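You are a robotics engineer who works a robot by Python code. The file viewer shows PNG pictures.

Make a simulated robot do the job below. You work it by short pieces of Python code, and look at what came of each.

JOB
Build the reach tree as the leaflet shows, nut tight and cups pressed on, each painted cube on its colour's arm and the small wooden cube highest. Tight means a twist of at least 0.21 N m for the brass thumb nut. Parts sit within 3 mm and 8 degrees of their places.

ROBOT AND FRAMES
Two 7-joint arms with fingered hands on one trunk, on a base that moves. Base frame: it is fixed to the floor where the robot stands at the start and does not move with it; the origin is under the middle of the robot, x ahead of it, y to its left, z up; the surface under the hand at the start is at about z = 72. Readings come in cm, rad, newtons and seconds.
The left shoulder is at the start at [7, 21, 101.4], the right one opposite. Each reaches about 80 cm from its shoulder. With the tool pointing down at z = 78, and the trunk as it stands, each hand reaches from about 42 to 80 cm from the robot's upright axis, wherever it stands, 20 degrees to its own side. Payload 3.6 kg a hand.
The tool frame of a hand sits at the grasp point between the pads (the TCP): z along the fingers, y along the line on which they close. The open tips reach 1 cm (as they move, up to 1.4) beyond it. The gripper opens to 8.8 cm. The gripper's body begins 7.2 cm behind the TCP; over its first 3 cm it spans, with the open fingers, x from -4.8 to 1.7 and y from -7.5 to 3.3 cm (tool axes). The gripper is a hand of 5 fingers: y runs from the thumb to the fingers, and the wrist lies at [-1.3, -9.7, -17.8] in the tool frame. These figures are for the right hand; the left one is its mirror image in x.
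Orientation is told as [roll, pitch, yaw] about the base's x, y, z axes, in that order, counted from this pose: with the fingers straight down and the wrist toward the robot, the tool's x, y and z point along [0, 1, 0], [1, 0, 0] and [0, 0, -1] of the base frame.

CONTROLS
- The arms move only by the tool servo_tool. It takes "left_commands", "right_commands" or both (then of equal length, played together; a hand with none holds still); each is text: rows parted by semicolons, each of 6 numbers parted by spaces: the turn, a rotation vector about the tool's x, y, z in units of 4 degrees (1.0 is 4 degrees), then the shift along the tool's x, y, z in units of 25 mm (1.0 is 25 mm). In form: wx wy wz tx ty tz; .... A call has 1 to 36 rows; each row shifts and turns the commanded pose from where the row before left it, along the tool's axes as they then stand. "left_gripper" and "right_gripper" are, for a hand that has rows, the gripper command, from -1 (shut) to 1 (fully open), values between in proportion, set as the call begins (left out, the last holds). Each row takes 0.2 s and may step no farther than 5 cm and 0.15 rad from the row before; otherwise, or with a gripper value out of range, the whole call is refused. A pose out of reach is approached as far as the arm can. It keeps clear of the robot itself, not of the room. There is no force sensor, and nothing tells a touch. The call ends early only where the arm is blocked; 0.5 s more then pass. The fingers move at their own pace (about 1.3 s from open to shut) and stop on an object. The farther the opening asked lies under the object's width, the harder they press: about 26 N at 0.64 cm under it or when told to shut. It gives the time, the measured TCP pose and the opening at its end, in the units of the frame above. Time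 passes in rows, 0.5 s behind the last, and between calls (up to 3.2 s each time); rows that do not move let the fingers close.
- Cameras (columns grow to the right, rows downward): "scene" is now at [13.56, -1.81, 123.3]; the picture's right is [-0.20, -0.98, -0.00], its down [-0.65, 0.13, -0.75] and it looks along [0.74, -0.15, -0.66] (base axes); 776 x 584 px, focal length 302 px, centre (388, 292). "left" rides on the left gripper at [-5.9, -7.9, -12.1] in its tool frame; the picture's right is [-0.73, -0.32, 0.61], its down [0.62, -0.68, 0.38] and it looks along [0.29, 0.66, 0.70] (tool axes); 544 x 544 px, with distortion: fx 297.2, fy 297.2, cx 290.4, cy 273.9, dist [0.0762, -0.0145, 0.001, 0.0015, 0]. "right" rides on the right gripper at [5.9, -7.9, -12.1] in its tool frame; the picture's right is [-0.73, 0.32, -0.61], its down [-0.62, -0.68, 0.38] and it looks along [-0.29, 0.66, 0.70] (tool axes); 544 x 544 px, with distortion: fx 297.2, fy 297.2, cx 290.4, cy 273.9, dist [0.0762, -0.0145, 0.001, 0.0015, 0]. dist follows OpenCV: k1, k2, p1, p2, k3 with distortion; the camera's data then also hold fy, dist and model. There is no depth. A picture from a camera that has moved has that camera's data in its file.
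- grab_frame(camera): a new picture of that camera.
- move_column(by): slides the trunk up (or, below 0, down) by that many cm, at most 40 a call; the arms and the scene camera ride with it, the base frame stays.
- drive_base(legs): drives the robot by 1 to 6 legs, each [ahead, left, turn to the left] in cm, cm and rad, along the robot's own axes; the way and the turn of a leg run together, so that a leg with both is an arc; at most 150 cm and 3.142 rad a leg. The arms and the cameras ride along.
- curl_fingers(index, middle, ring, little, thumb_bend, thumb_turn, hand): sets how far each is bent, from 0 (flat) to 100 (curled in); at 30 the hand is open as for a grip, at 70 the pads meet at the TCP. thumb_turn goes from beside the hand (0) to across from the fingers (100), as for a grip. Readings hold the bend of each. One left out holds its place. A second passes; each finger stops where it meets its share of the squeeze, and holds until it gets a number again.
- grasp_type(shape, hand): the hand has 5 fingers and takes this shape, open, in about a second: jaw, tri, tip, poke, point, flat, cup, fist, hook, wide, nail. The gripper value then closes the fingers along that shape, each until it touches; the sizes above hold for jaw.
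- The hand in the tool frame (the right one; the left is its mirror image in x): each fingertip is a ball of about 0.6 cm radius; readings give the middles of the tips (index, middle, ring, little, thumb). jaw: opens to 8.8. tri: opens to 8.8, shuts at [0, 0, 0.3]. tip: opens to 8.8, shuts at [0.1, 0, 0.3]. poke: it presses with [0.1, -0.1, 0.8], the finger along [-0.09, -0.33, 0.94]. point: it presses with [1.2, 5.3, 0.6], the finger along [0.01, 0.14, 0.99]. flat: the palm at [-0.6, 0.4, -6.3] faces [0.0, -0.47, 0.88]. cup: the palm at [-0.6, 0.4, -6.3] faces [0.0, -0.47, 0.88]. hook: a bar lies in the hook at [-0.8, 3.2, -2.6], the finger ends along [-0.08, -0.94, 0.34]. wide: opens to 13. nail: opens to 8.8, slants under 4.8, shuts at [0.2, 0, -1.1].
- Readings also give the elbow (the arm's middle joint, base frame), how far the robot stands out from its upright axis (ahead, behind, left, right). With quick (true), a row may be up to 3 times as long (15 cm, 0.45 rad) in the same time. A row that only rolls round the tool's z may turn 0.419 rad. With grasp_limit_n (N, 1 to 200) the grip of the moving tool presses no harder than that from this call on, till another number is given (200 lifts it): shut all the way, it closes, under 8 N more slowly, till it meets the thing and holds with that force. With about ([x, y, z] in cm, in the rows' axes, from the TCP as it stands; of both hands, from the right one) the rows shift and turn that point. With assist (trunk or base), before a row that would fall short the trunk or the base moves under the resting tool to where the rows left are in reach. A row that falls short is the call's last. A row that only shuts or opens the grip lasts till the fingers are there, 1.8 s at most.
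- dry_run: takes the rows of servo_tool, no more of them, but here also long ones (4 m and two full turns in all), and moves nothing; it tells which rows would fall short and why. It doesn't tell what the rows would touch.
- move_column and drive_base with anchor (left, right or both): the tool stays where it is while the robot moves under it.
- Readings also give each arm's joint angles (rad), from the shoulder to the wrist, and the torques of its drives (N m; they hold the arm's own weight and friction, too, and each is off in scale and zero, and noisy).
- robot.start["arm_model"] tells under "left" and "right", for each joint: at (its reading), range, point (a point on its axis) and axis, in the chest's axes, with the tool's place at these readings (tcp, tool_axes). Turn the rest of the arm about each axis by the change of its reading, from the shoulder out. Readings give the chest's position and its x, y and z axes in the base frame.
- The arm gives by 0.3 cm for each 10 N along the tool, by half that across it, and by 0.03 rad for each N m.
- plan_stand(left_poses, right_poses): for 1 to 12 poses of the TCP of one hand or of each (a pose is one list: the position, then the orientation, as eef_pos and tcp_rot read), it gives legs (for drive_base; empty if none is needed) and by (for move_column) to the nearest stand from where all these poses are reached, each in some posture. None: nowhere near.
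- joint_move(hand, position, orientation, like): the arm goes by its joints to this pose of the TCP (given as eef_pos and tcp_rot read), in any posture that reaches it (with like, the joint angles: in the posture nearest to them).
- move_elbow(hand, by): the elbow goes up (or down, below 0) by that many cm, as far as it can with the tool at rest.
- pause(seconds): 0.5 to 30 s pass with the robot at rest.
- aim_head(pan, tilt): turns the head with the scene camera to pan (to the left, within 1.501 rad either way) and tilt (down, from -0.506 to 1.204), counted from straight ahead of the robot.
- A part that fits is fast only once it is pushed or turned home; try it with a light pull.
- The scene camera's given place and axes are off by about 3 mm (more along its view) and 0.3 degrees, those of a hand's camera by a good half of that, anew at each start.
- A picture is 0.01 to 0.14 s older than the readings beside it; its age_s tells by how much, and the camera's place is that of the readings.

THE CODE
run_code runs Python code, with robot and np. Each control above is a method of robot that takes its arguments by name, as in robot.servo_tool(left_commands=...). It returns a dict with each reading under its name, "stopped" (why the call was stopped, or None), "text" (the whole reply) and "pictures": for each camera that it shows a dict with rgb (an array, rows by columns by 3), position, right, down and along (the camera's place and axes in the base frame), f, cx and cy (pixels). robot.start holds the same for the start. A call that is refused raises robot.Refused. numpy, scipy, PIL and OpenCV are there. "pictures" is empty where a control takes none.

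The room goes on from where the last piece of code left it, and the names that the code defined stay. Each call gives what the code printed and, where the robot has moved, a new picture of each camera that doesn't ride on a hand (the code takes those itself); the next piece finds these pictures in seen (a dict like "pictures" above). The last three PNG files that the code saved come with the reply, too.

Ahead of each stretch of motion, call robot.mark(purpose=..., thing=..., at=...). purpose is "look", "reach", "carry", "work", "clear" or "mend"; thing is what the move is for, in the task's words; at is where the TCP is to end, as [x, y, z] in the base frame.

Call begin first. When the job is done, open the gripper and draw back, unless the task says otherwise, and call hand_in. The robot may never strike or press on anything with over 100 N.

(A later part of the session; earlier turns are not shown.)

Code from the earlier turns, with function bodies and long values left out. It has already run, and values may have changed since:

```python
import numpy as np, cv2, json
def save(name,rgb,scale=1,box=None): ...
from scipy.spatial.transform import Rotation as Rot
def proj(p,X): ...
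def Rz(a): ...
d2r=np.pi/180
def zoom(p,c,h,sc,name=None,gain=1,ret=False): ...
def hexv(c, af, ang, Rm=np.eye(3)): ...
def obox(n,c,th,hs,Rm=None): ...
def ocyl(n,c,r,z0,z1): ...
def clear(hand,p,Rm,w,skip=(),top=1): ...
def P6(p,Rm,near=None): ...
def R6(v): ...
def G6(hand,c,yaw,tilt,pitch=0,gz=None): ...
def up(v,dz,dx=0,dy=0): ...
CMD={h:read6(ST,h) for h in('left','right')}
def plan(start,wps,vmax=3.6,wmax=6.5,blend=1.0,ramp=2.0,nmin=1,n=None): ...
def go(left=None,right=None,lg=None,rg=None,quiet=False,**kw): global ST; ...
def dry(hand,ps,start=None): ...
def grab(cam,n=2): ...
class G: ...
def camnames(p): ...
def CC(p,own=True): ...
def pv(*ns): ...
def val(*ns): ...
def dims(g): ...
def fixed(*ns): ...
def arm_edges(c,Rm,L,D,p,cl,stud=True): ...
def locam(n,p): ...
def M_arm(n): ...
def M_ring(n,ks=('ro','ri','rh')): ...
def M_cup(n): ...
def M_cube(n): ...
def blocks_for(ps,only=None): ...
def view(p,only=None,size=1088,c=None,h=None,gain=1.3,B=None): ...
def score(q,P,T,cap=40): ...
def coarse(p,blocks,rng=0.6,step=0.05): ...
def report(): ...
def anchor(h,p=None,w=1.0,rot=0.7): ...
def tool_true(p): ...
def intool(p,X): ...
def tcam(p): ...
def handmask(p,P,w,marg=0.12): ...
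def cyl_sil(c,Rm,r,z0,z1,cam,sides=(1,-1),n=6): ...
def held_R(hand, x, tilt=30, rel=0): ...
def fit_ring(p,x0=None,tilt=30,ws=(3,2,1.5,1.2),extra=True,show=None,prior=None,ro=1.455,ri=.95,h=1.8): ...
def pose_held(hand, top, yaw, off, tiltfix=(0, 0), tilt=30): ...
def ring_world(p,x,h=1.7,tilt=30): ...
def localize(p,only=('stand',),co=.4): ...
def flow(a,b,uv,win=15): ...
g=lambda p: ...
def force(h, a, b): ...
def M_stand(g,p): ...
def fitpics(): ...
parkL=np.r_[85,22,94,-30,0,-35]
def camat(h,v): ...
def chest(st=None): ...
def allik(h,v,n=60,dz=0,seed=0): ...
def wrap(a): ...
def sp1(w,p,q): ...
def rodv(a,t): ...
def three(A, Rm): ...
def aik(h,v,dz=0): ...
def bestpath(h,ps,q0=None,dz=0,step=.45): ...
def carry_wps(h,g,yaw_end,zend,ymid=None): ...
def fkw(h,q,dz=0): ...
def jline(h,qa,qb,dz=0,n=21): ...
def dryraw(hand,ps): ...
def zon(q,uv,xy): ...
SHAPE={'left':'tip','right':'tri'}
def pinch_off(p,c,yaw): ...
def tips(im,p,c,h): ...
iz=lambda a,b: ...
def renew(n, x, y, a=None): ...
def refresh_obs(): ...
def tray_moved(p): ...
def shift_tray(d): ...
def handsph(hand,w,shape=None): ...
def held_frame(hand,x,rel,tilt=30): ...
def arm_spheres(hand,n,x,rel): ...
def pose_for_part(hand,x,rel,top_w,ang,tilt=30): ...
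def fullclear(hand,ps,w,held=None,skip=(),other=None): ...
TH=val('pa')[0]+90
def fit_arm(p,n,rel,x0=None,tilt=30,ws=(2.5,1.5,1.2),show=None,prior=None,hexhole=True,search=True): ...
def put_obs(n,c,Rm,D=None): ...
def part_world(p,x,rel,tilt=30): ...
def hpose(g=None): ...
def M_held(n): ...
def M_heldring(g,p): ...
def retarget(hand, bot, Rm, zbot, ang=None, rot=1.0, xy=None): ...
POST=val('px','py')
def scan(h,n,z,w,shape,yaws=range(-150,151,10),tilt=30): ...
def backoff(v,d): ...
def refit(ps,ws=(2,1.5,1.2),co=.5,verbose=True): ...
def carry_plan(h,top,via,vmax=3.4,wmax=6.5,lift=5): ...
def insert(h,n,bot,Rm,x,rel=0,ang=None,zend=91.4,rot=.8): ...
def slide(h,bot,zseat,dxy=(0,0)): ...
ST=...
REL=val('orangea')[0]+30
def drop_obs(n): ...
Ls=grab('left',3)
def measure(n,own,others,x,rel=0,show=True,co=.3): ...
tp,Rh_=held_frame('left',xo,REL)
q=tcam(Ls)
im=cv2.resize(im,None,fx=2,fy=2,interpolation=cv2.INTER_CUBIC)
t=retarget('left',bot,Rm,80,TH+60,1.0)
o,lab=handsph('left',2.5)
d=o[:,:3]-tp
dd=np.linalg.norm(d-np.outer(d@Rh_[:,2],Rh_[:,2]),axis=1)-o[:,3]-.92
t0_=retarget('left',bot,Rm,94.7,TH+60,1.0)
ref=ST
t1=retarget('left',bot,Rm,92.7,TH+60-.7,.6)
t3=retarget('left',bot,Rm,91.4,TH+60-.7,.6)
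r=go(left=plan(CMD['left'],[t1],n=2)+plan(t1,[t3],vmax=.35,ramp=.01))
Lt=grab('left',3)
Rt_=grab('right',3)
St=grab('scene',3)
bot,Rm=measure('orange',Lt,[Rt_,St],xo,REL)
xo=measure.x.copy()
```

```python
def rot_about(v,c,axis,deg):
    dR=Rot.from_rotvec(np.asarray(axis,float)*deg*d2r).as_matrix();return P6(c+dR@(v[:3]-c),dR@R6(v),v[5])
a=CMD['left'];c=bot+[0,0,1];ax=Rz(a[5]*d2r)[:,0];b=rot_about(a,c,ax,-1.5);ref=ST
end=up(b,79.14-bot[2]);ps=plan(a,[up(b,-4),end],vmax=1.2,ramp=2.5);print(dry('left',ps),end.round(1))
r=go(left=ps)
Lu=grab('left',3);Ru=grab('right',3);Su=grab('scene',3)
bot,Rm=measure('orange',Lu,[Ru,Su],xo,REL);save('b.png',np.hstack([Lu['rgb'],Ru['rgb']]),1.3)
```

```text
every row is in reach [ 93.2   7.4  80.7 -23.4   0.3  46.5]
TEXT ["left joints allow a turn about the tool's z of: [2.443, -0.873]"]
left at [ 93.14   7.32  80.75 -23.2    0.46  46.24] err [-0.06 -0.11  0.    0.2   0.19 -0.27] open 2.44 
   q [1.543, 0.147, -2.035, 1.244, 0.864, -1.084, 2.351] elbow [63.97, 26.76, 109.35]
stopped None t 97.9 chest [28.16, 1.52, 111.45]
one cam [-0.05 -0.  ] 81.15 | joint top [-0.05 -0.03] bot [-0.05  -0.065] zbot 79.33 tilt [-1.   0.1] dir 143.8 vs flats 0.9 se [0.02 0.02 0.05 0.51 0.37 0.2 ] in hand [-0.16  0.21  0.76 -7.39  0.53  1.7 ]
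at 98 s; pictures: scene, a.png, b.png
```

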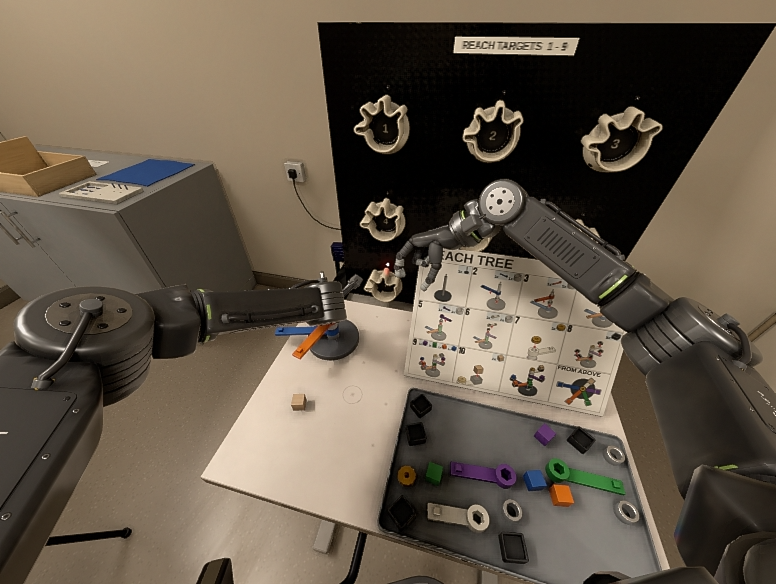

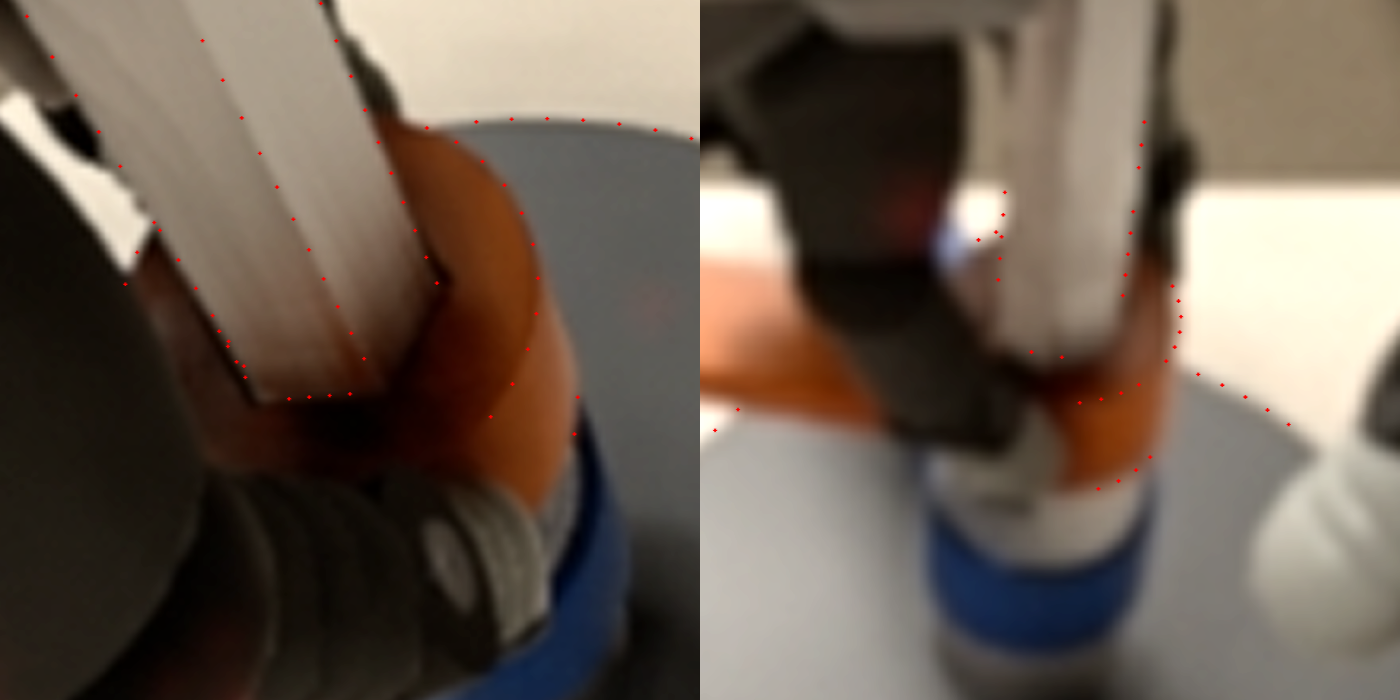

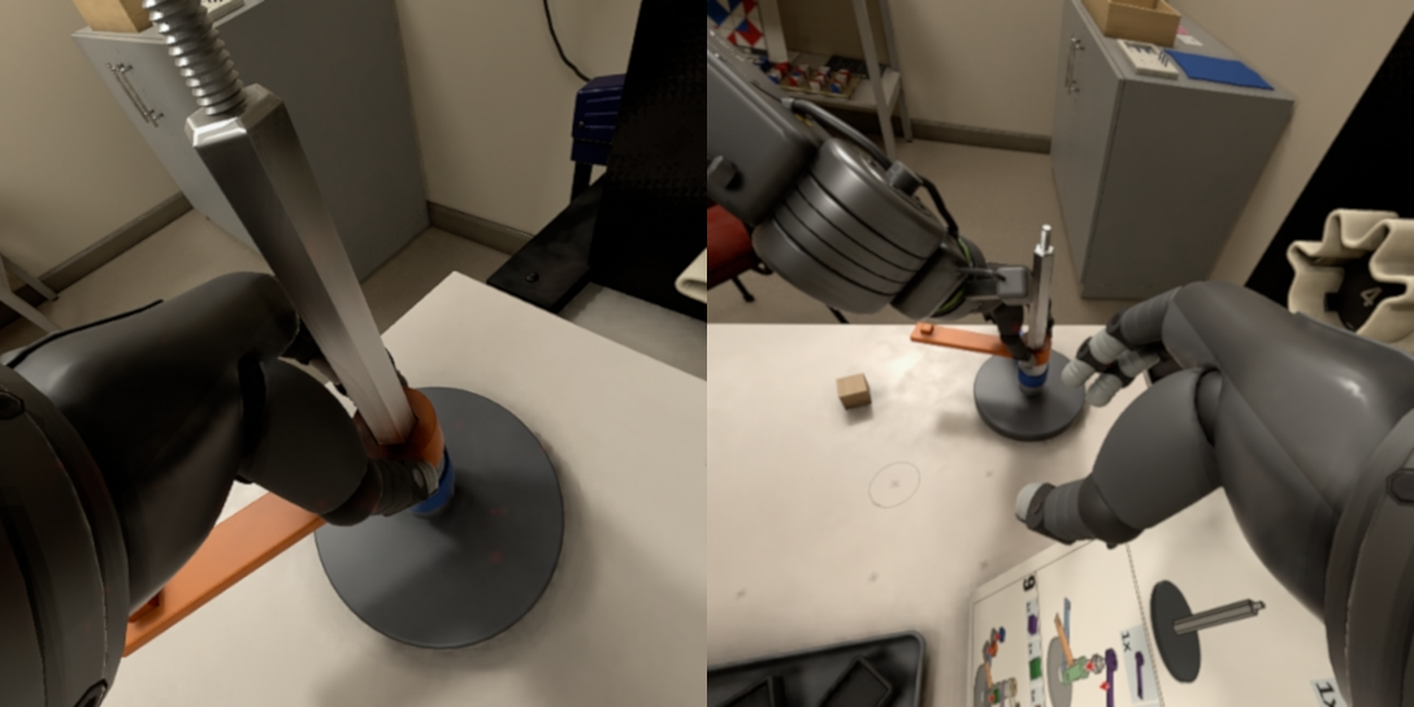

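```python
ref=ST;a=CMD['left'];r=go(left=plan(a,[up(a,-.25)],n=1));print(force('left',ref,ST))
robot.mark(purpose='clear',thing='orange arm',at=parkL[:3].tolist())
r=go(left=[CMD['left']],lg=4.5,quiet=True)
put_obs('orange',np.r_[POST,79.1],Rz((TH+60)*d2r));STACK=81.1
for sh in('tri','tip'):
    SHAPE['right']=sh
    for z in(73.5,73.65):
        for yaw in(10,15,20,25,30,35,40):
            v=G6('right',(*val('greenx','greeny'),z),yaw,30);print(sh,z,yaw,clear('right',v[:3],R6(v),4.1,skip=('green_hub','table'),top=3))
SHAPE['right']='tri'
for yaw in(-30,-25,-20,-15,-10):
    v=G6('right',(*val('s5x','s5y'),73.45),yaw,30);print('s5',yaw,clear('right',v[:3],R6(v),3.7,skip=('s5',),top=3))
```

```text
TEXT ["left joints allow a turn about the tool's z of: [2.443, -0.873]"]
left at [ 93.16   7.33  80.72 -23.2    0.34  46.29] err [-0.04 -0.1   0.22  0.2   0.07 -0.21] open 2.34 
   q [1.541, 0.147, -2.035, 1.241, 0.862, -1.082, 2.349] elbow [63.84, 26.79, 109.26]
stopped None t 98.5 chest [28.08, 1.25, 111.33]
[-0.7 -0.7  3.9]
TEXT ["left joints allow a turn about the tool's z of: [2.443, -0.873]"]
tri 73.5 10 [(-0.12, 'k_orange', 'thumb'), (0.02, 'k_purple', 'index'), (0.62, 'green_bar', 'thumb')]
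tri 73.5 15 [(-0.2, 'k_purple', 'index'), (0.12, 'k_orange', 'thumb'), (0.5, 'green_bar', 'thumb')]
tri 73.5 20 [(-0.36, 'k_purple', 'index'), (0.36, 'green_bar', 'thumb'), (0.36, 'k_orange', 'thumb')]
tri 73.5 25 [(-0.24, 'k_purple', 'index'), (0.21, 'green_bar', 'thumb'), (0.6, 'k_orange', 'thumb')]
tri 73.5 30 [(0.05, 'k_purple', 'index'), (0.06, 'green_bar', 'thumb'), (0.83, 'k_orange', 'thumb')]
tri 73.5 35 [(-0.09, 'green_bar', 'thumb'), (0.25, 'k_purple', 'curled'), (1.06, 'k_orange', 'thumb')]
tri 73.5 40 [(-0.21, 'green_bar', 'thumb'), (0.1, 'k_purple', 'curled'), (1.29, 'k_orange', 'thumb')]
tri 73.65 10 [(-0.12, 'k_orange', 'thumb'), (0.08, 'k_purple', 'index'), (0.68, 'green_bar', 'thumb')]
tri 73.65 15 [(-0.12, 'k_purple', 'index'), (0.12, 'k_orange', 'thumb'), (0.56, 'green_bar', 'thumb')]
tri 73.65 20 [(-0.25, 'k_purple', 'index'), (0.36, 'k_orange', 'thumb'), (0.43, 'green_bar', 'thumb')]
tri 73.65 25 [(-0.16, 'k_purple', 'index'), (0.29, 'green_bar', 'thumb'), (0.6, 'k_orange', 'thumb')]
tri 73.65 30 [(0.11, 'k_purple', 'index'), (0.15, 'green_bar', 'thumb'), (0.83, 'k_orange', 'thumb')]
tri 73.65 35 [(0.02, 'green_bar', 'thumb'), (0.37, 'k_purple', 'curled'), (1.06, 'k_orange', 'thumb')]
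tri 73.65 40 [(-0.08, 'green_bar', 'thumb'), (0.23, 'k_purple', 'curled'), (1.29, 'k_orange', 'thumb')]
tip 73.5 10 [(-0.12, 'k_orange', 'thumb'), (0.2, 'k_purple', 'index'), (0.62, 'green_bar', 'thumb')]
tip 73.5 15 [(0.12, 'k_orange', 'thumb'), (0.35, 'k_purple', 'index'), (0.5, 'green_bar', 'thumb')]
tip 73.5 20 [(0.36, 'green_bar', 'thumb'), (0.36, 'k_orange', 'thumb'), (0.56, 'k_purple', 'index')]
tip 73.5 25 [(0.21, 'green_bar', 'thumb'), (0.6, 'k_orange', 'thumb'), (0.74, 'k_purple', 'curled')]
tip 73.5 30 [(0.06, 'green_bar', 'thumb'), (0.47, 'k_purple', 'curled'), (0.83, 'k_orange', 'thumb')]
tip 73.5 35 [(-0.09, 'green_bar', 'thumb'), (0.25, 'k_purple', 'curled'), (1.06, 'k_orange', 'thumb')]
tip 73.5 40 [(-0.21, 'green_bar', 'thumb'), (0.1, 'k_purple', 'curled'), (1.29, 'k_orange', 'thumb')]
tip 73.65 10 [(-0.12, 'k_orange', 'thumb'), (0.23, 'k_purple', 'index'), (0.68, 'green_bar', 'thumb')]
tip 73.65 15 [(0.12, 'k_orange', 'thumb'), (0.42, 'k_purple', 'index'), (0.56, 'green_bar', 'thumb')]
tip 73.65 20 [(0.36, 'k_orange', 'thumb'), (0.43, 'green_bar', 'thumb'), (0.65, 'k_purple', 'index')]
tip 73.65 25 [(0.29, 'green_bar', 'thumb'), (0.6, 'k_orange', 'thumb'), (0.82, 'k_purple', 'curled')]
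tip 73.65 30 [(0.15, 'green_bar', 'thumb'), (0.57, 'k_purple', 'curled'), (0.83, 'k_orange', 'thumb')]
tip 73.65 35 [(0.02, 'green_bar', 'thumb'), (0.37, 'k_purple', 'curled'), (1.06, 'k_orange', 'thumb')]
tip 73.65 40 [(-0.08, 'green_bar', 'thumb'), (0.23, 'k_purple', 'curled'), (1.29, 'k_orange', 'thumb')]
s5 -30 [(0.14, 'rim3', 'index'), (0.32, 'table', 'index'), (0.79, 'green_bar', 'thumb')]
s5 -25 [(0.32, 'table', 'index'), (0.35, 'rim3', 'index'), (0.71, 'rim0', 'index')]
s5 -20 [(0.32, 'table', 'index'), (0.57, 'rim3', 'index'), (0.63, 'rim0', 'index')]
s5 -15 [(0.32, 'table', 'index'), (0.58, 'rim0', 'index'), (0.72, 'rim3', 'thumb')]
s5 -10 [(0.32, 'table', 'index'), (0.54, 'rim3', 'thumb'), (0.55, 'rim0', 'index')]
at 100 s; pictures: scene
```

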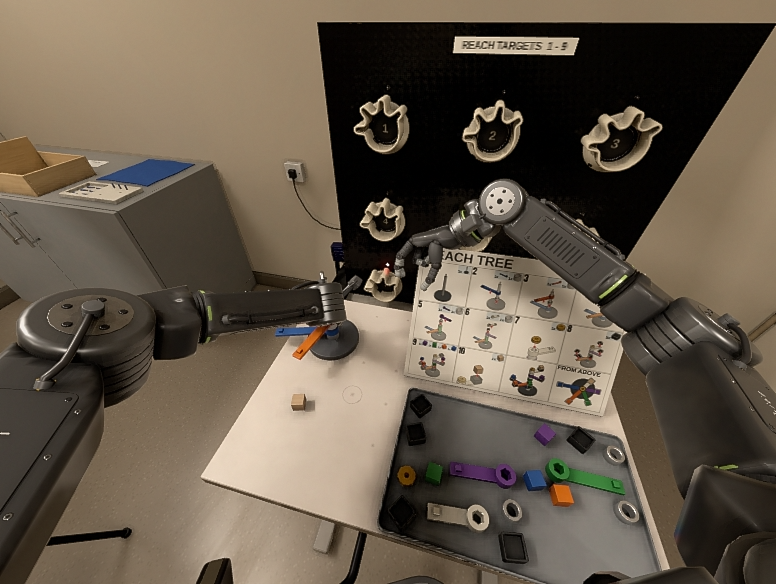

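```python
import inspect
sc=grab('scene',3);pl=grab('left',2);pr=grab('right',2)
save('a.png',sc['rgb'],1.6);save('b.png',np.hstack([pl['rgb'],pr['rgb']]),1.3)
print(ST['text'])
a=CMD['left'];b=backoff(a,6)
psL=plan(a,[b,parkL],vmax=3,blend=.8)
print(len(psL),fullclear('left',psL,4.5,skip=('orange_hub',)))
print(dry('left',psL))
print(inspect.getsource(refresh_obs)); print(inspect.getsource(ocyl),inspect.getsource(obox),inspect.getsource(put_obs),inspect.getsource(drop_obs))
```

```text
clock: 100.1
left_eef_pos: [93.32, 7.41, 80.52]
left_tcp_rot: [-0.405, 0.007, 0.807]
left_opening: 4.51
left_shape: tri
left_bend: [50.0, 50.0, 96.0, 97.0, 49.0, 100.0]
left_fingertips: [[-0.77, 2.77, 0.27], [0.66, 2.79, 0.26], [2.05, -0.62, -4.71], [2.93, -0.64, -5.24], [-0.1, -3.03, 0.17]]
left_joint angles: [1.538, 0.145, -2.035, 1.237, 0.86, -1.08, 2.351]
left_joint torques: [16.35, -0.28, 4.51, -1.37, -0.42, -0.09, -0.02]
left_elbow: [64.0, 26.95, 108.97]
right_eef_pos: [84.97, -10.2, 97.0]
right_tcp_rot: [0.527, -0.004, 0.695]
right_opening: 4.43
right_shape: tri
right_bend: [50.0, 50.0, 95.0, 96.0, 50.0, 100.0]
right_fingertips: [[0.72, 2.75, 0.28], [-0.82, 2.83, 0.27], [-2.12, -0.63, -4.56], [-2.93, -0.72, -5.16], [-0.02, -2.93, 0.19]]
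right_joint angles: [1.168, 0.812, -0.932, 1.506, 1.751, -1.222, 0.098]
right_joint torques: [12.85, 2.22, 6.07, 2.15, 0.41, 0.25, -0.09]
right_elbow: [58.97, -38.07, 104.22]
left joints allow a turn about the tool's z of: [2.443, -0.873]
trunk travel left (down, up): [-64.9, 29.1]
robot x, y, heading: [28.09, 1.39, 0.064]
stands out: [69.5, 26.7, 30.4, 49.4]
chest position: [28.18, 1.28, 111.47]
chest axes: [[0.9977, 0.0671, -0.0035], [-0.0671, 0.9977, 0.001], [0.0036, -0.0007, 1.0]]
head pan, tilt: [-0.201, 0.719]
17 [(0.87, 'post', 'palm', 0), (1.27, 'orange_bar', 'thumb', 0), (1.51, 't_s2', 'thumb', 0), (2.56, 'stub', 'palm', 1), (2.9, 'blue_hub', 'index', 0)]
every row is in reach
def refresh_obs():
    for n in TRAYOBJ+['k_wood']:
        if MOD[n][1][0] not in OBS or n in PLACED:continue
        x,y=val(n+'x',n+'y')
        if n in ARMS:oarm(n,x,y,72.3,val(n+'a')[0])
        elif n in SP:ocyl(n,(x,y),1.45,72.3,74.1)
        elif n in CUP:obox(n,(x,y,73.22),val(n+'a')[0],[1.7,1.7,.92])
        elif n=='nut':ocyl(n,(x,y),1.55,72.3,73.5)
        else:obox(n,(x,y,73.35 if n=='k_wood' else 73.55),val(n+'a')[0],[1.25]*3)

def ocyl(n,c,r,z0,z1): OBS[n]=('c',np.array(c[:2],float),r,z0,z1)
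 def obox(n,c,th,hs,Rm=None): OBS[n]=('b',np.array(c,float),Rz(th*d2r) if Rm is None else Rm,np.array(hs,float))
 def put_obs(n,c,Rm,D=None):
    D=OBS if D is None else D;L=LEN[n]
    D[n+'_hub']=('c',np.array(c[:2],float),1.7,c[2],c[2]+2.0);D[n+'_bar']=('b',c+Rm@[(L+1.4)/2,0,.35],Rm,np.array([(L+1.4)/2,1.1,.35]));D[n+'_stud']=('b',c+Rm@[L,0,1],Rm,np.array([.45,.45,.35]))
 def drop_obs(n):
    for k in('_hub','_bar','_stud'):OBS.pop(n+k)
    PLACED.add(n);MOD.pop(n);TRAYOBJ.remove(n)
at 100 s; pictures: scene, a.png, b.png
```

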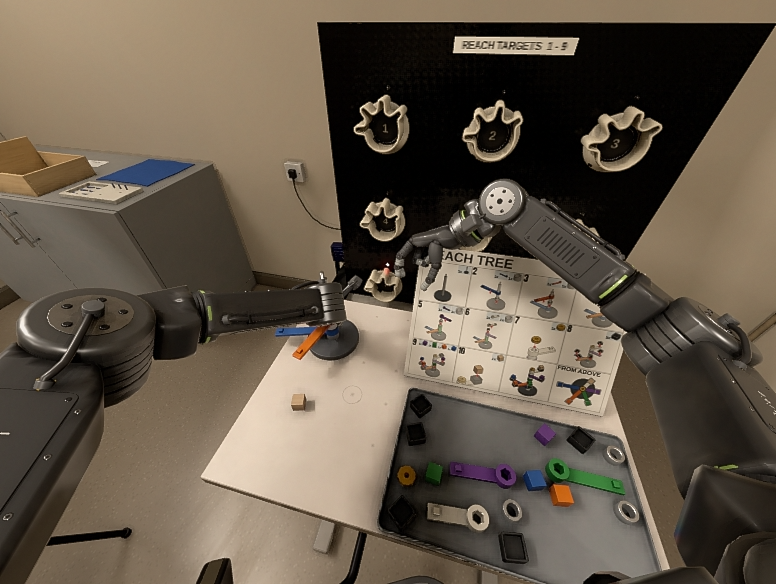

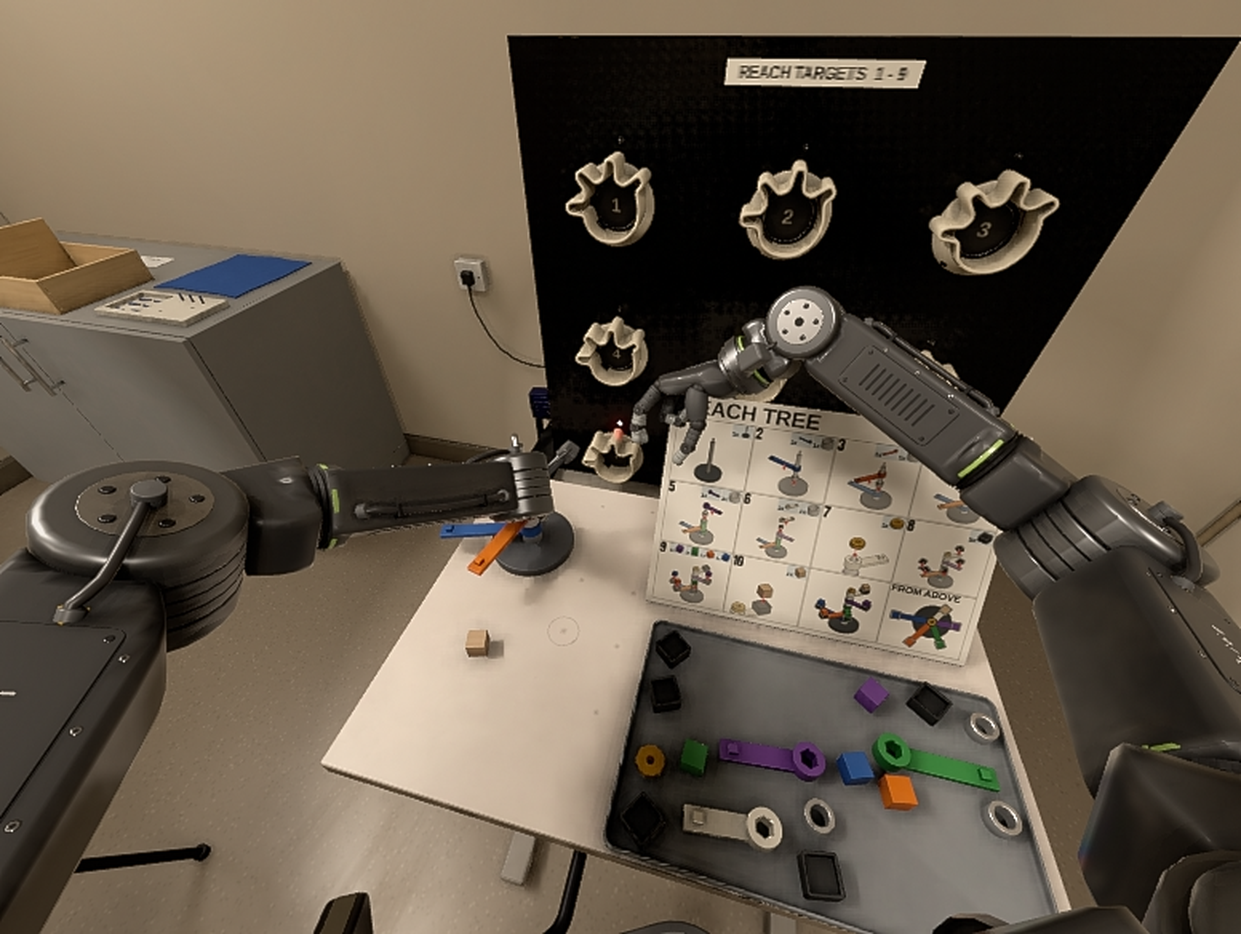

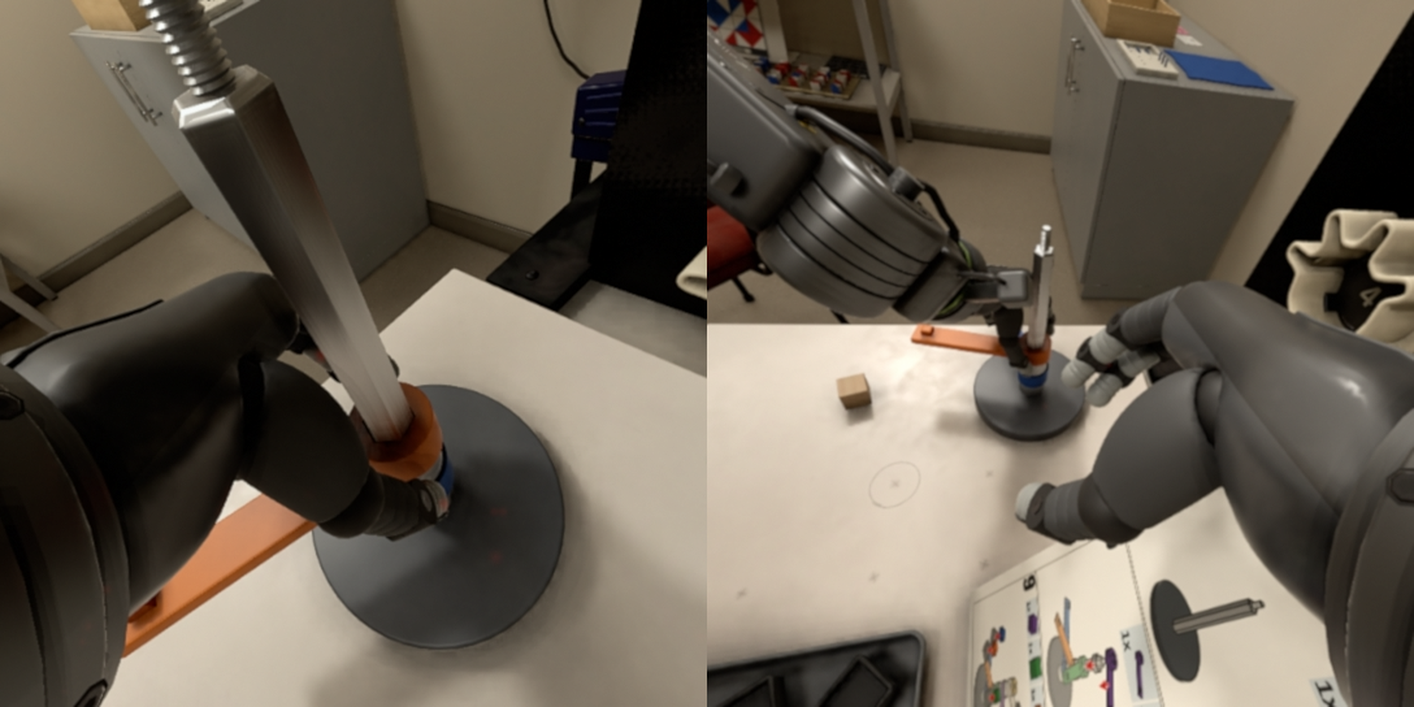

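```python
pl['zlo']=STACK+.4
localize(pl)
q=CC(pl)
zs=np.arange(92,94.6,.005)
d=q['position'][:2]-POST;d/=np.linalg.norm(d)
P=np.c_[np.tile(POST+d*.36,(len(zs),1)),zs];uv=proj(q,P).astype(np.float32)
g=cv2.remap(pl['rgb'].mean(2).astype(np.float32),uv[None,:,0],uv[None,:,1],cv2.INTER_CUBIC)[0]
from scipy.signal import find_peaks
k,_=find_peaks(-g,prominence=10);print(zs[k].round(3),np.diff(zs[k]).round(3))
zoom(pl,(160,50),60,8,'a.png')
for n in ['s5','s4','s3','green','purple','white']:print(n,val(n+'x',n+'y'))
scan('right','s5',73.45,3.7,'tri',range(-60,150,5))
scan('right','s4',73.45,3.7,'tri',range(-60,150,5))
scan('right','s3',73.45,3.7,'tri',range(-60,150,5))
```

```text
loc n 146 sd 0.24 own [-0.09 -0.1   0.17 -0.06 -0.01  0.  ] tool [ 93.23   7.38  80.52 -23.21   0.37  46.26] cmd [ 93.2    7.43  80.5  -23.41   0.27  46.5 ]
[92.225 92.375 92.5   92.62  92.74  93.21 ] [0.15  0.125 0.12  0.12  0.47 ]
s5 [ 57.52849001 -44.00403942]
s4 [ 49.27063422 -40.04861939]
s3 [ 51.96416807 -21.51549394]
green [ 56.60074105 -32.26430323]
purple [ 56.97531428 -22.58285682]
white [ 51.77602921 -15.57685701]
right s5 tri  -35:-0.0 -30:0.1 -25:0.3 -20:0.6 -15:0.6 -10:0.5 -5:0.4 0:0.2 5:0.0 135:0.1 140:0.4 145:0.5
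right s4 tri  -45:-0.0 -40:0.1 -35:-0.0 120:0.1 125:0.2 130:0.1
right s3 tri  35:-0.0 40:0.2 45:0.2 50:0.2 55:0.2 60:0.2 65:0.2 70:0.2 75:0.2 80:0.2 85:0.3 90:0.5 95:0.4 100:0.2 105:0.0 120:-0.0 125:0.0
at 100 s; pictures: a.png
```

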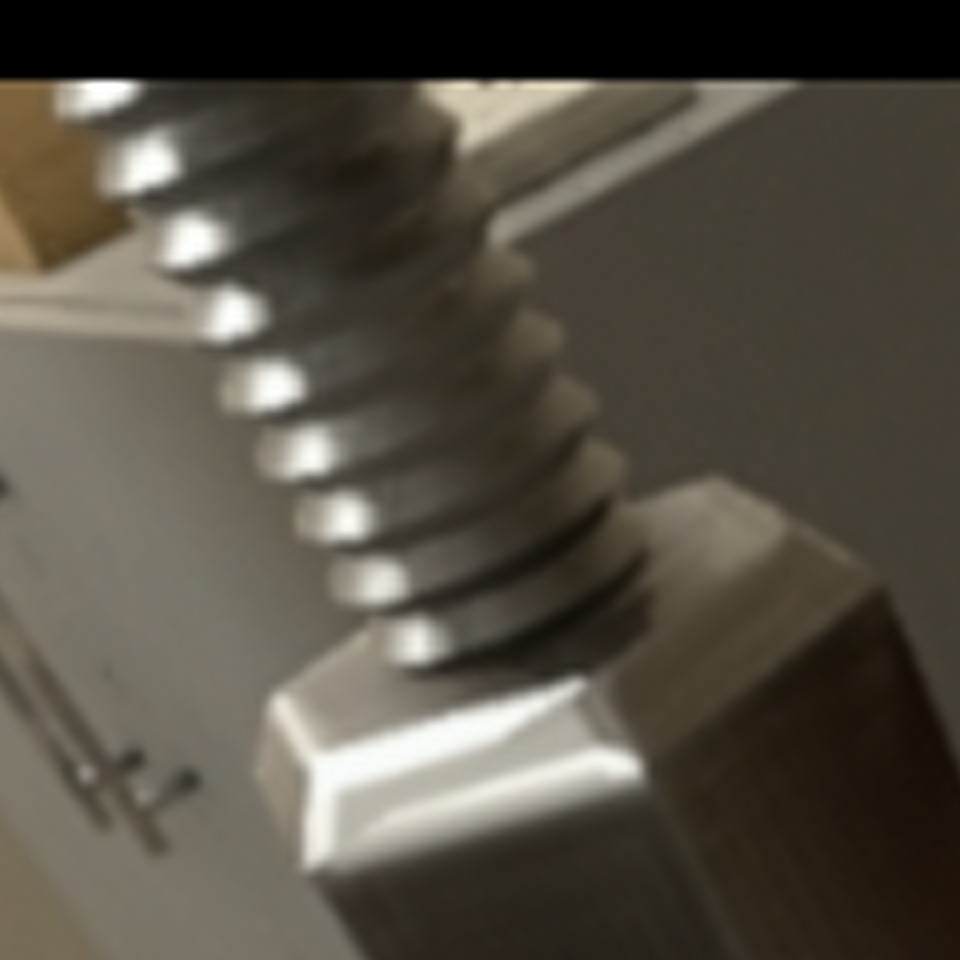

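```python
n='s5';h='right'
for yaw in(-20,-15,-10):
    g=G6(h,(*val(n+'x',n+'y'),73.43),yaw,30)
    pre=up(g,3.5)
    ps=plan(CMD[h],[np.r_[70,-18,91,30,0,25],np.r_[58,-38,84,30,0,yaw+8],pre],blend=1.0,ramp=2.5)
    print(yaw,len(ps),fullclear(h,ps+plan(pre,[g],vmax=.7),3.7,skip=('s5',)))
    top=pose_held(h,np.r_[POST,94.9+1.74],0,[0,0,.6])
    allp=ps+[g]+plan(g,[up(g,5),np.r_[60,-30,83,30,0,5],np.r_[77,-8,94,30,0,5],up(top,2,-2,-1),top,up(top,-13.8)],vmax=5,wmax=8,blend=.8,ramp=.1)
    print(len(allp));print(dry(h,allp))
    o,c=bestpath(h,allp,np.array(ST['right_joint angles']));print(c)
    if o is not None:print(o[[len(ps)-1,len(ps),-1]].round(2),o[:,-1].min())
```

```text
-20 17 [(0.3, 'table', 'index', 23), (0.56, 'rim3', 'index', 23), (0.62, 'rim0', 'index', 23), (0.8, 'green_bar', 'thumb', 23), (1.4, 'green_stud', 'thumb', 23)]
36
right hand would fall short: row 36 (row 36: the arm would meet the other arm; short by 4.3 cm and 0.0 rad; the last pose is in reach with the trunk moved by -5.0 cm; with assist the robot looks for a place from which the rows are in reach)
11.37
[[  1.79   2.32  -2.3    1.98   1.83  -0.44  -0.09  19.63 -44.34 105.41   0.25]
 [  1.94   2.34  -2.43   1.9    1.79  -0.45  -0.16  20.   -43.61 102.24   0.13]
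 [  1.47   0.33  -1.89   1.25   0.97  -0.53   1.62  66.44 -24.31 107.55   0.68]] 0.10445060474823498
-15 17 [(0.3, 'table', 'index', 23), (0.57, 'rim0', 'index', 23), (0.71, 'rim3', 'thumb', 23), (0.84, 'green_bar', 'thumb', 23), (1.37, 'c5', 'index', 22)]
36
right hand would fall short: row 36 (row 36: the arm would meet the other arm; short by 4.3 cm and 0.0 rad; the last pose is in reach with the trunk moved by -5.0 cm; with assist the robot looks for a place from which the rows are in reach)
11.77
[[  1.87   2.33  -2.3    1.94   1.88  -0.56  -0.22  19.85 -44.09 103.98   0.24]
 [  2.01   2.36  -2.42   1.85   1.84  -0.57  -0.28  20.3  -43.27 100.91   0.14]
 [  1.47   0.33  -1.89   1.25   0.97  -0.53   1.62  66.44 -24.31 107.55   0.68]] 0.10506443688398415
-10 17 [(0.3, 'table', 'index', 23), (0.52, 'rim3', 'thumb', 23), (0.53, 'rim0', 'index', 23), (0.88, 'green_bar', 'thumb', 23), (1.15, 'c5', 'index', 22)]
36
right hand would fall short: row 36 (row 36: the arm would meet the other arm; short by 4.3 cm and 0.0 rad; the last pose is in reach with the trunk moved by -5.0 cm; with assist the robot looks for a place from which the rows are in reach)
12.05
[[  1.88   2.3   -2.3    1.89   1.97  -0.62  -0.35  20.65 -44.58 103.91   0.27]
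 [  2.02   2.33  -2.43   1.81   1.92  -0.64  -0.4   21.12 -43.76 100.85   0.14]
 [  1.47   0.33  -1.89   1.25   0.97  -0.53   1.62  66.44 -24.31 107.55   0.68]] 0.10506434785922947
at 100 s; pictures: scene
```

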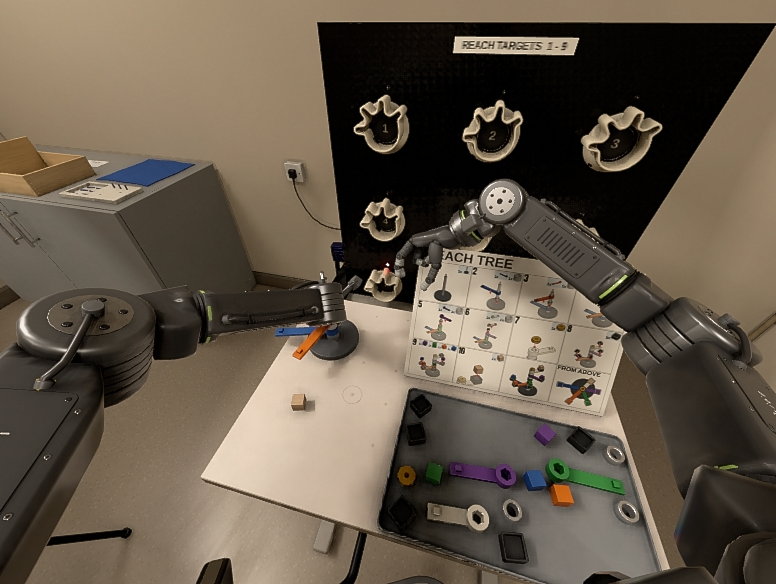

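```python
yaw=-15;g=G6('right',(*val('s5x','s5y'),73.43),yaw,30);pre=up(g,3.0)
psR=plan(CMD['right'],[np.r_[70,-18,91,30,0,25],np.r_[58,-38,84,30,0,yaw+8],up(pre,2.5),pre],blend=.9,ramp=2.5)
a=CMD['left'];psL=plan(a,[backoff(a,6),parkL],vmax=3,blend=.8,n=len(psR))
print(fullclear('left',psL,4.5,skip=('orange_hub',),other=psR));print(fullclear('right',psR,3.7,other=psL))
print(dry('right',psR),dry('left',psL))
robot.mark(purpose='reach',thing='spacer',at=list(g[:3]))
r=go(left=psL,right=psR,rg=3.7)
pr=grab('right',3);pl=grab('left',3);sc=grab('scene',3)
save('b.png',np.hstack([pl['rgb'],pr['rgb']]),1.4)
```

```text
[(0.85, 'post', 'palm', 0), (1.25, 'orange_bar', 'thumb', 0), (1.48, 't_s2', 'thumb', 0), (2.55, 'stub', 'palm', 1), (2.86, 'blue_hub', 'index', 0)]
[(1.59, 's5', 'index', 17), (2.65, 'c5', 'index', 17), (2.72, 'rim0', 'index', 17), (2.76, 'rim3', 'index', 17), (2.84, 'green_stud', 'thumb', 17)]
every row is in reach every row is in reach
TEXT ["left joints allow a turn about the tool's z of: [0.698, -1.92]", "right joints allow a turn about the tool's z of: [3.316, -1.222]"]
left at [ 85.17  21.92  94.06 -29.79   0.11 -34.84] err [ 0.17 -0.08  0.06  0.21  0.11  0.16] open 4.51 
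   q [1.597, 0.819, -1.688, 1.309, 2.276, -0.956, -0.258] elbow [54.95, 44.91, 111.51]
right at [ 57.34 -44.12  76.73  29.91  -0.23 -15.13] err [-0.15  0.03  0.04 -0.09 -0.23 -0.13] open 3.68 
   q [1.529, 2.154, -2.244, 1.937, 2.424, -0.304, -0.618] elbow [22.96, -46.82, 110.24]
stopped None t 104.4 chest [27.89, 1.42, 111.27]
at 104 s; pictures: scene, b.png
```

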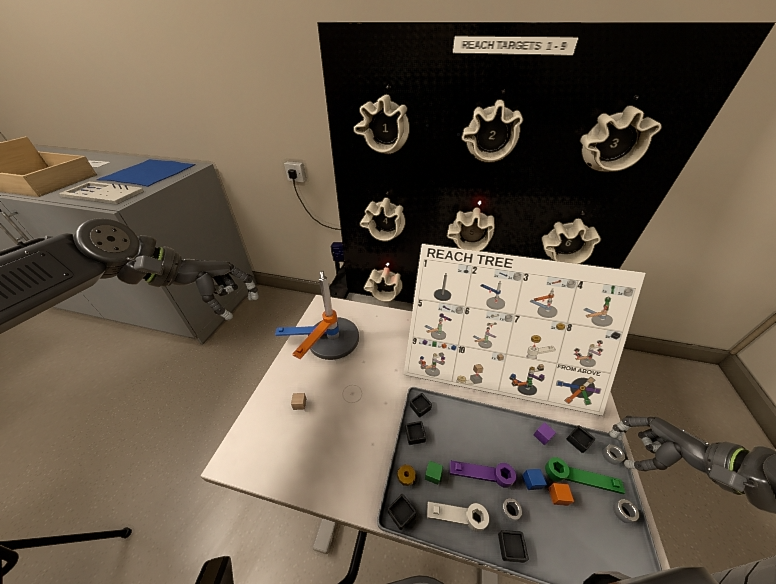

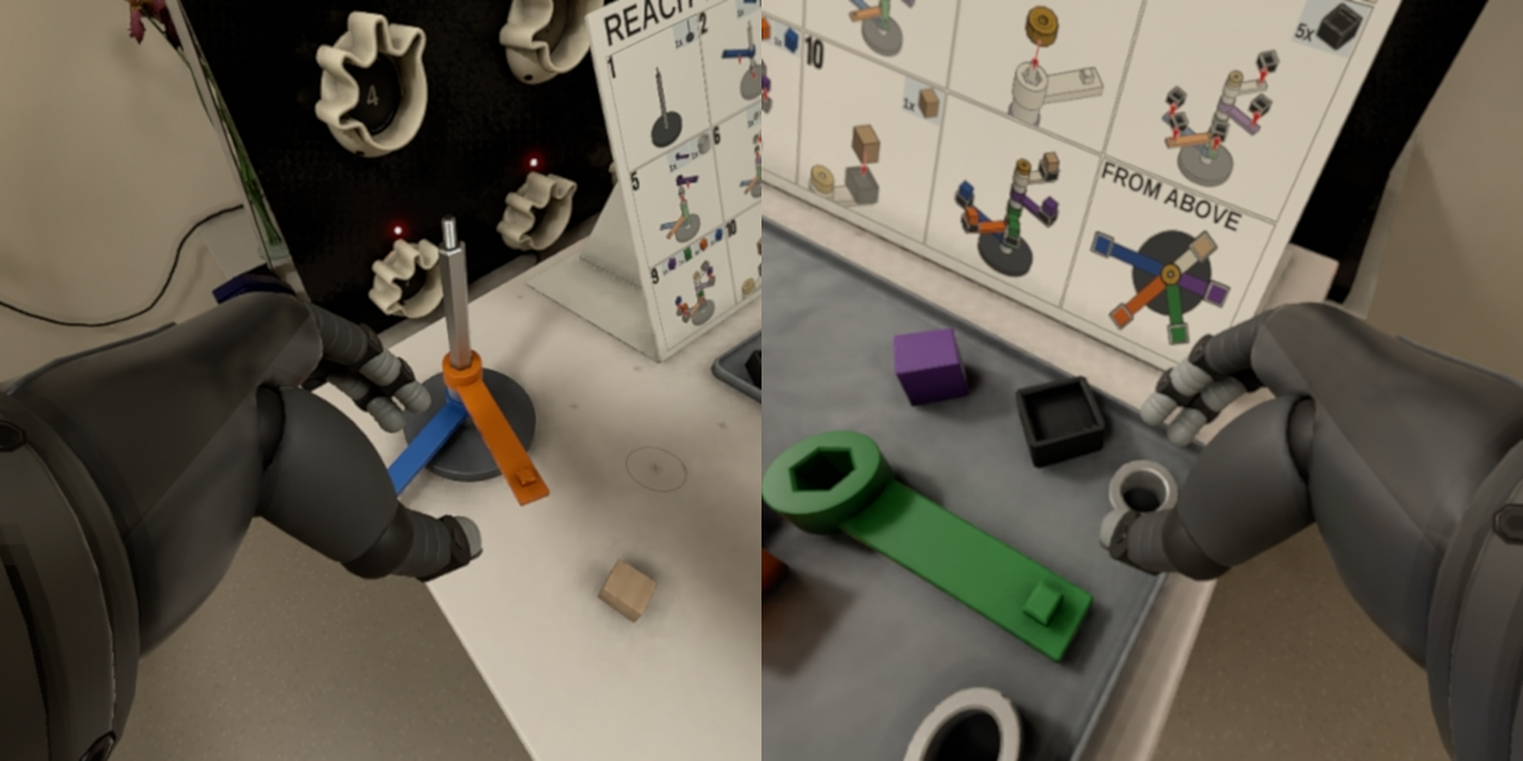

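```python
print(val('s5x','s5y'),val('greenx','greeny','greena'))
refit([pr,sc,pl])
print(val('s5x','s5y'),val('greenx','greeny','greena'),val('s4x','s4y'))
im=view(pr,size=1088,c=(272,272),h=272);save('a.png',tips(im,pr,(272,272),272))
```

```text
[ 57.52849001 -44.00403942] [ 56.60074105 -32.26430323 248.44966933]
BA n 1337 sd 0.254
right own [-0.05  0.01  0.01 -0.    0.08 -0.04] tool [ 57.35 -44.21  76.73  29.96  -0.3  -15.15] cmd [ 57.49 -44.15  76.69  30.     0.   -15.  ]
left own [ 0.03 -0.01  0.06 -0.01  0.    0.17] tool [ 84.94  21.88  94.12 -29.81   0.08 -34.78] cmd [ 85.  22.  94. -30.   0. -35.]
[ 57.53129462 -44.05203495] [ 56.61168849 -32.25436153 248.35298266] [ 49.25770908 -40.06453772]
at 104 s; pictures: a.png
```

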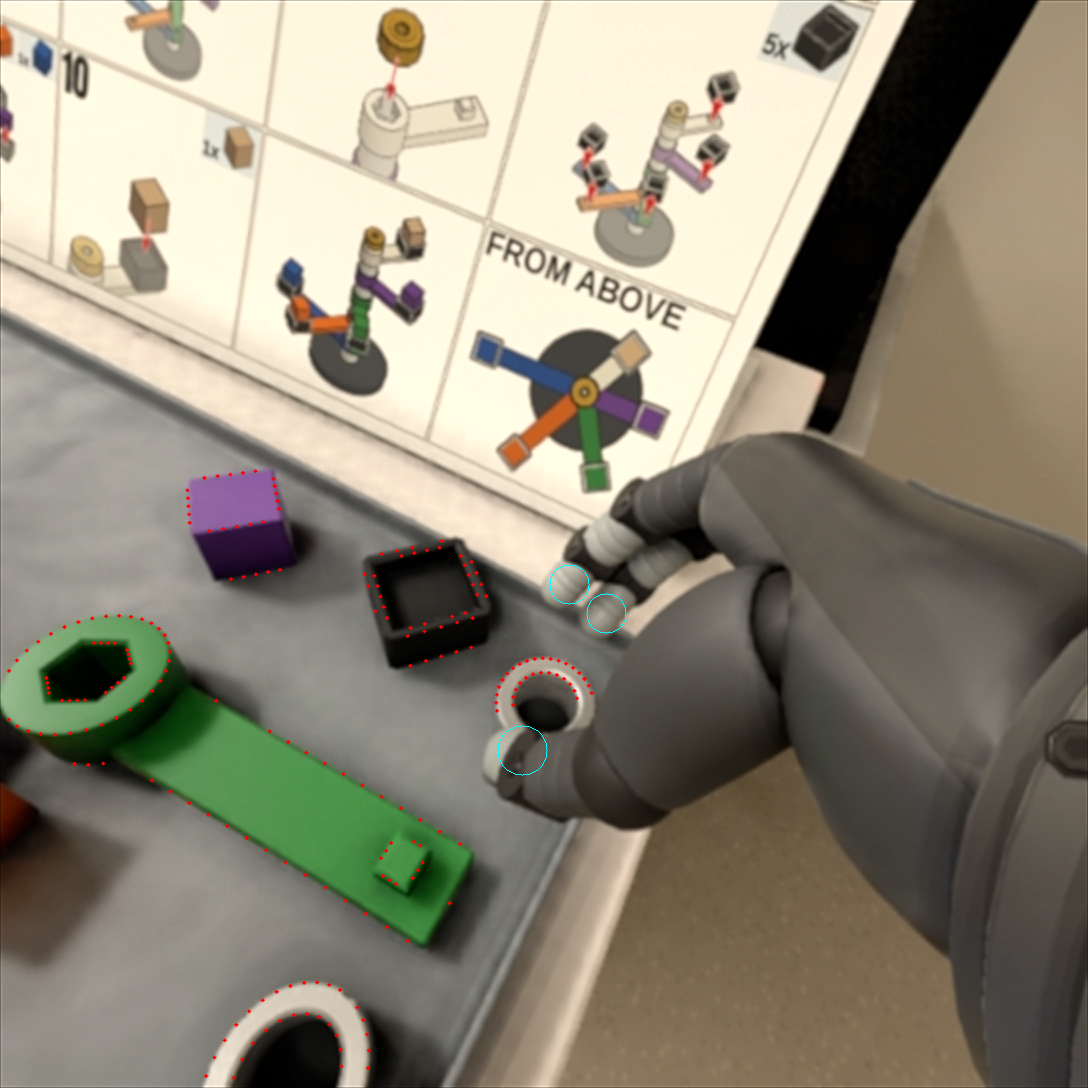

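```python
anchor('right',pr)
g=G6('right',(*val('s5x','s5y'),73.43),-15,30)
ps=plan(CMD['right'],[up(g,1.8),g],vmax=1.0,ramp=1.5,blend=.4)
print(len(ps),fullclear('right',ps,3.7))
top=pose_held('right',np.r_[POST,94.9+1.74],0,[0,0,.6])
allp=ps+plan(g,[up(g,5),np.r_[60,-30,83,30,0,5],np.r_[77,-8,94,30,0,5],up(top,2,-2,-1),top,up(top,-13.8)],vmax=4,wmax=8,blend=.8,ramp=.1)
print(len(allp),dry('right',allp))
r=go(right=ps)
pr=grab('right',3);pr['zlo']=STACK+.4
localize(pr,only=('green','k_purple','c5','s4'))
im=view(pr,size=1000,c=(272,320),h=140);save('a.png',tips(im,pr,(272,320),140))
```

```text
anchor right [-0.14 -0.04  0.04 -0.05 -0.28 -0.15]
5 [(0.3, 'table', 'index', 4), (0.39, 's5', 'thumb', 3), (0.55, 'rim0', 'index', 4), (0.67, 'rim3', 'thumb', 4), (0.87, 'green_bar', 'thumb', 4)]
27 every row is in reach
TEXT ["right joints allow a turn about the tool's z of: [0.349, -1.047]"]
right at [ 57.57 -44.1   73.76  30.02   0.11 -15.18] err [ 0.08  0.1   0.07  0.02  0.11 -0.18] open 3.68 
   q [1.663, 2.128, -2.393, 1.864, 2.431, -0.297, -0.672] elbow [23.44, -47.13, 107.92]
stopped None t 105.8 chest [27.86, 1.45, 111.28]
loc n 153 sd 0.4 own [ 0.09 -0.1  -0.07 -0.11  0.02 -0.03] tool [ 57.55 -44.21  73.84  29.96   0.01 -15.13] cmd [ 57.49 -44.2   73.69  30.     0.   -15.  ]
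at 106 s; pictures: scene, a.png
```

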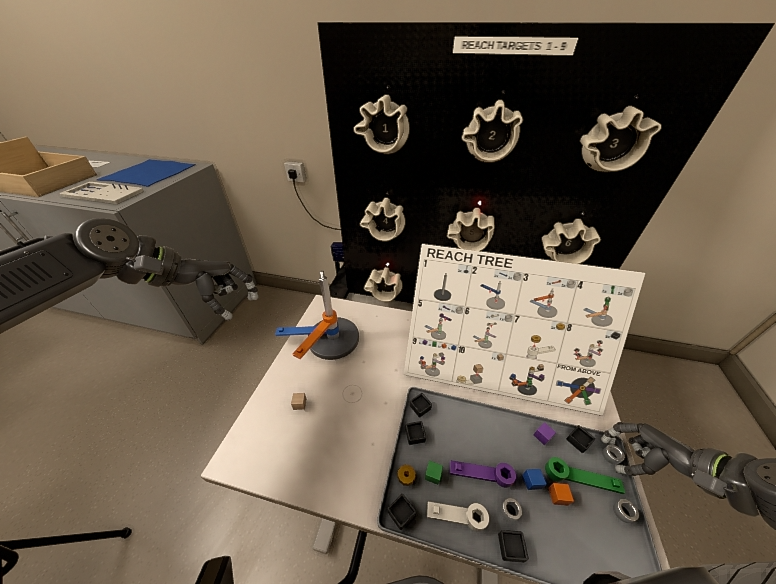

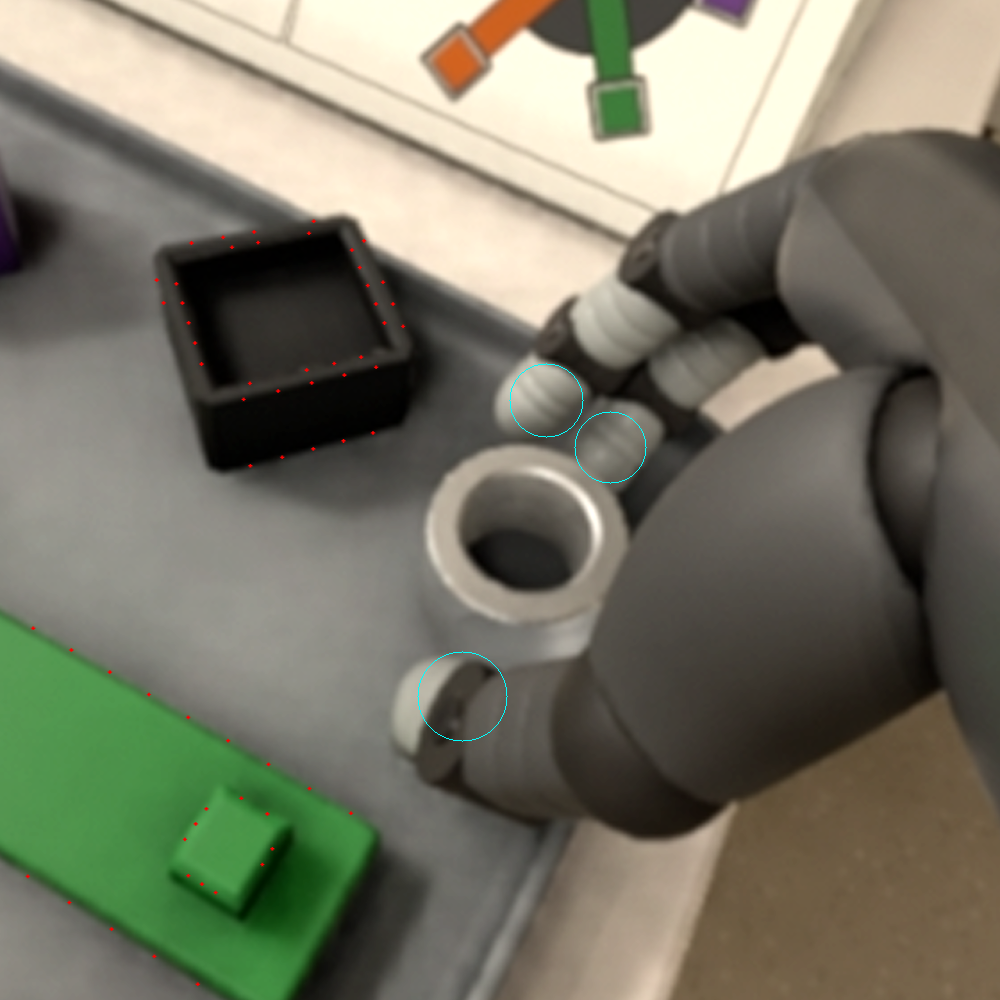

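```python
print(pinch_off(pr,np.r_[val('s5x','s5y'),73.43],-15))
go(right=[up(CMD['right'],-.13)],quiet=True)
go(right=[CMD['right']],rg=0,grasp_limit_n=12)
pr=grab('right',3)
x,i=fit_ring(pr,h=1.68,show='a.png');print(x.round(2),i)
print(ST['right_fingertips'])
```

```text
[-0.06 -0.   -0.15]
TEXT ["right joints allow a turn about the tool's z of: [0.349, -1.047]"]
TEXT ["right joints allow a turn about the tool's z of: [0.349, -1.047]"]
right at [ 57.66 -43.97  73.8   29.85  -0.06 -15.07] err [ 0.17  0.23  0.24 -0.15 -0.06 -0.07] open 2.51 
   q [1.67, 2.129, -2.4, 1.862, 2.431, -0.295, -0.675] elbow [23.55, -46.97, 107.7]
stopped None t 107.6 chest [27.99, 1.57, 111.18]
[-0.15 -0.11  0.44  0.51 -1.38] {'n': 79, 'sd': np.float64(0.21), 'se': array([0.013, 0.004, 0.023, 0.331, 0.184])}
[[0.65, 1.61, 0.29], [-0.67, 1.84, 0.28], [-2.07, -0.61, -4.67], [-3.16, -0.69, -5.36], [-0.03, -1.85, 0.21]]
at 108 s; pictures: scene, a.png
```

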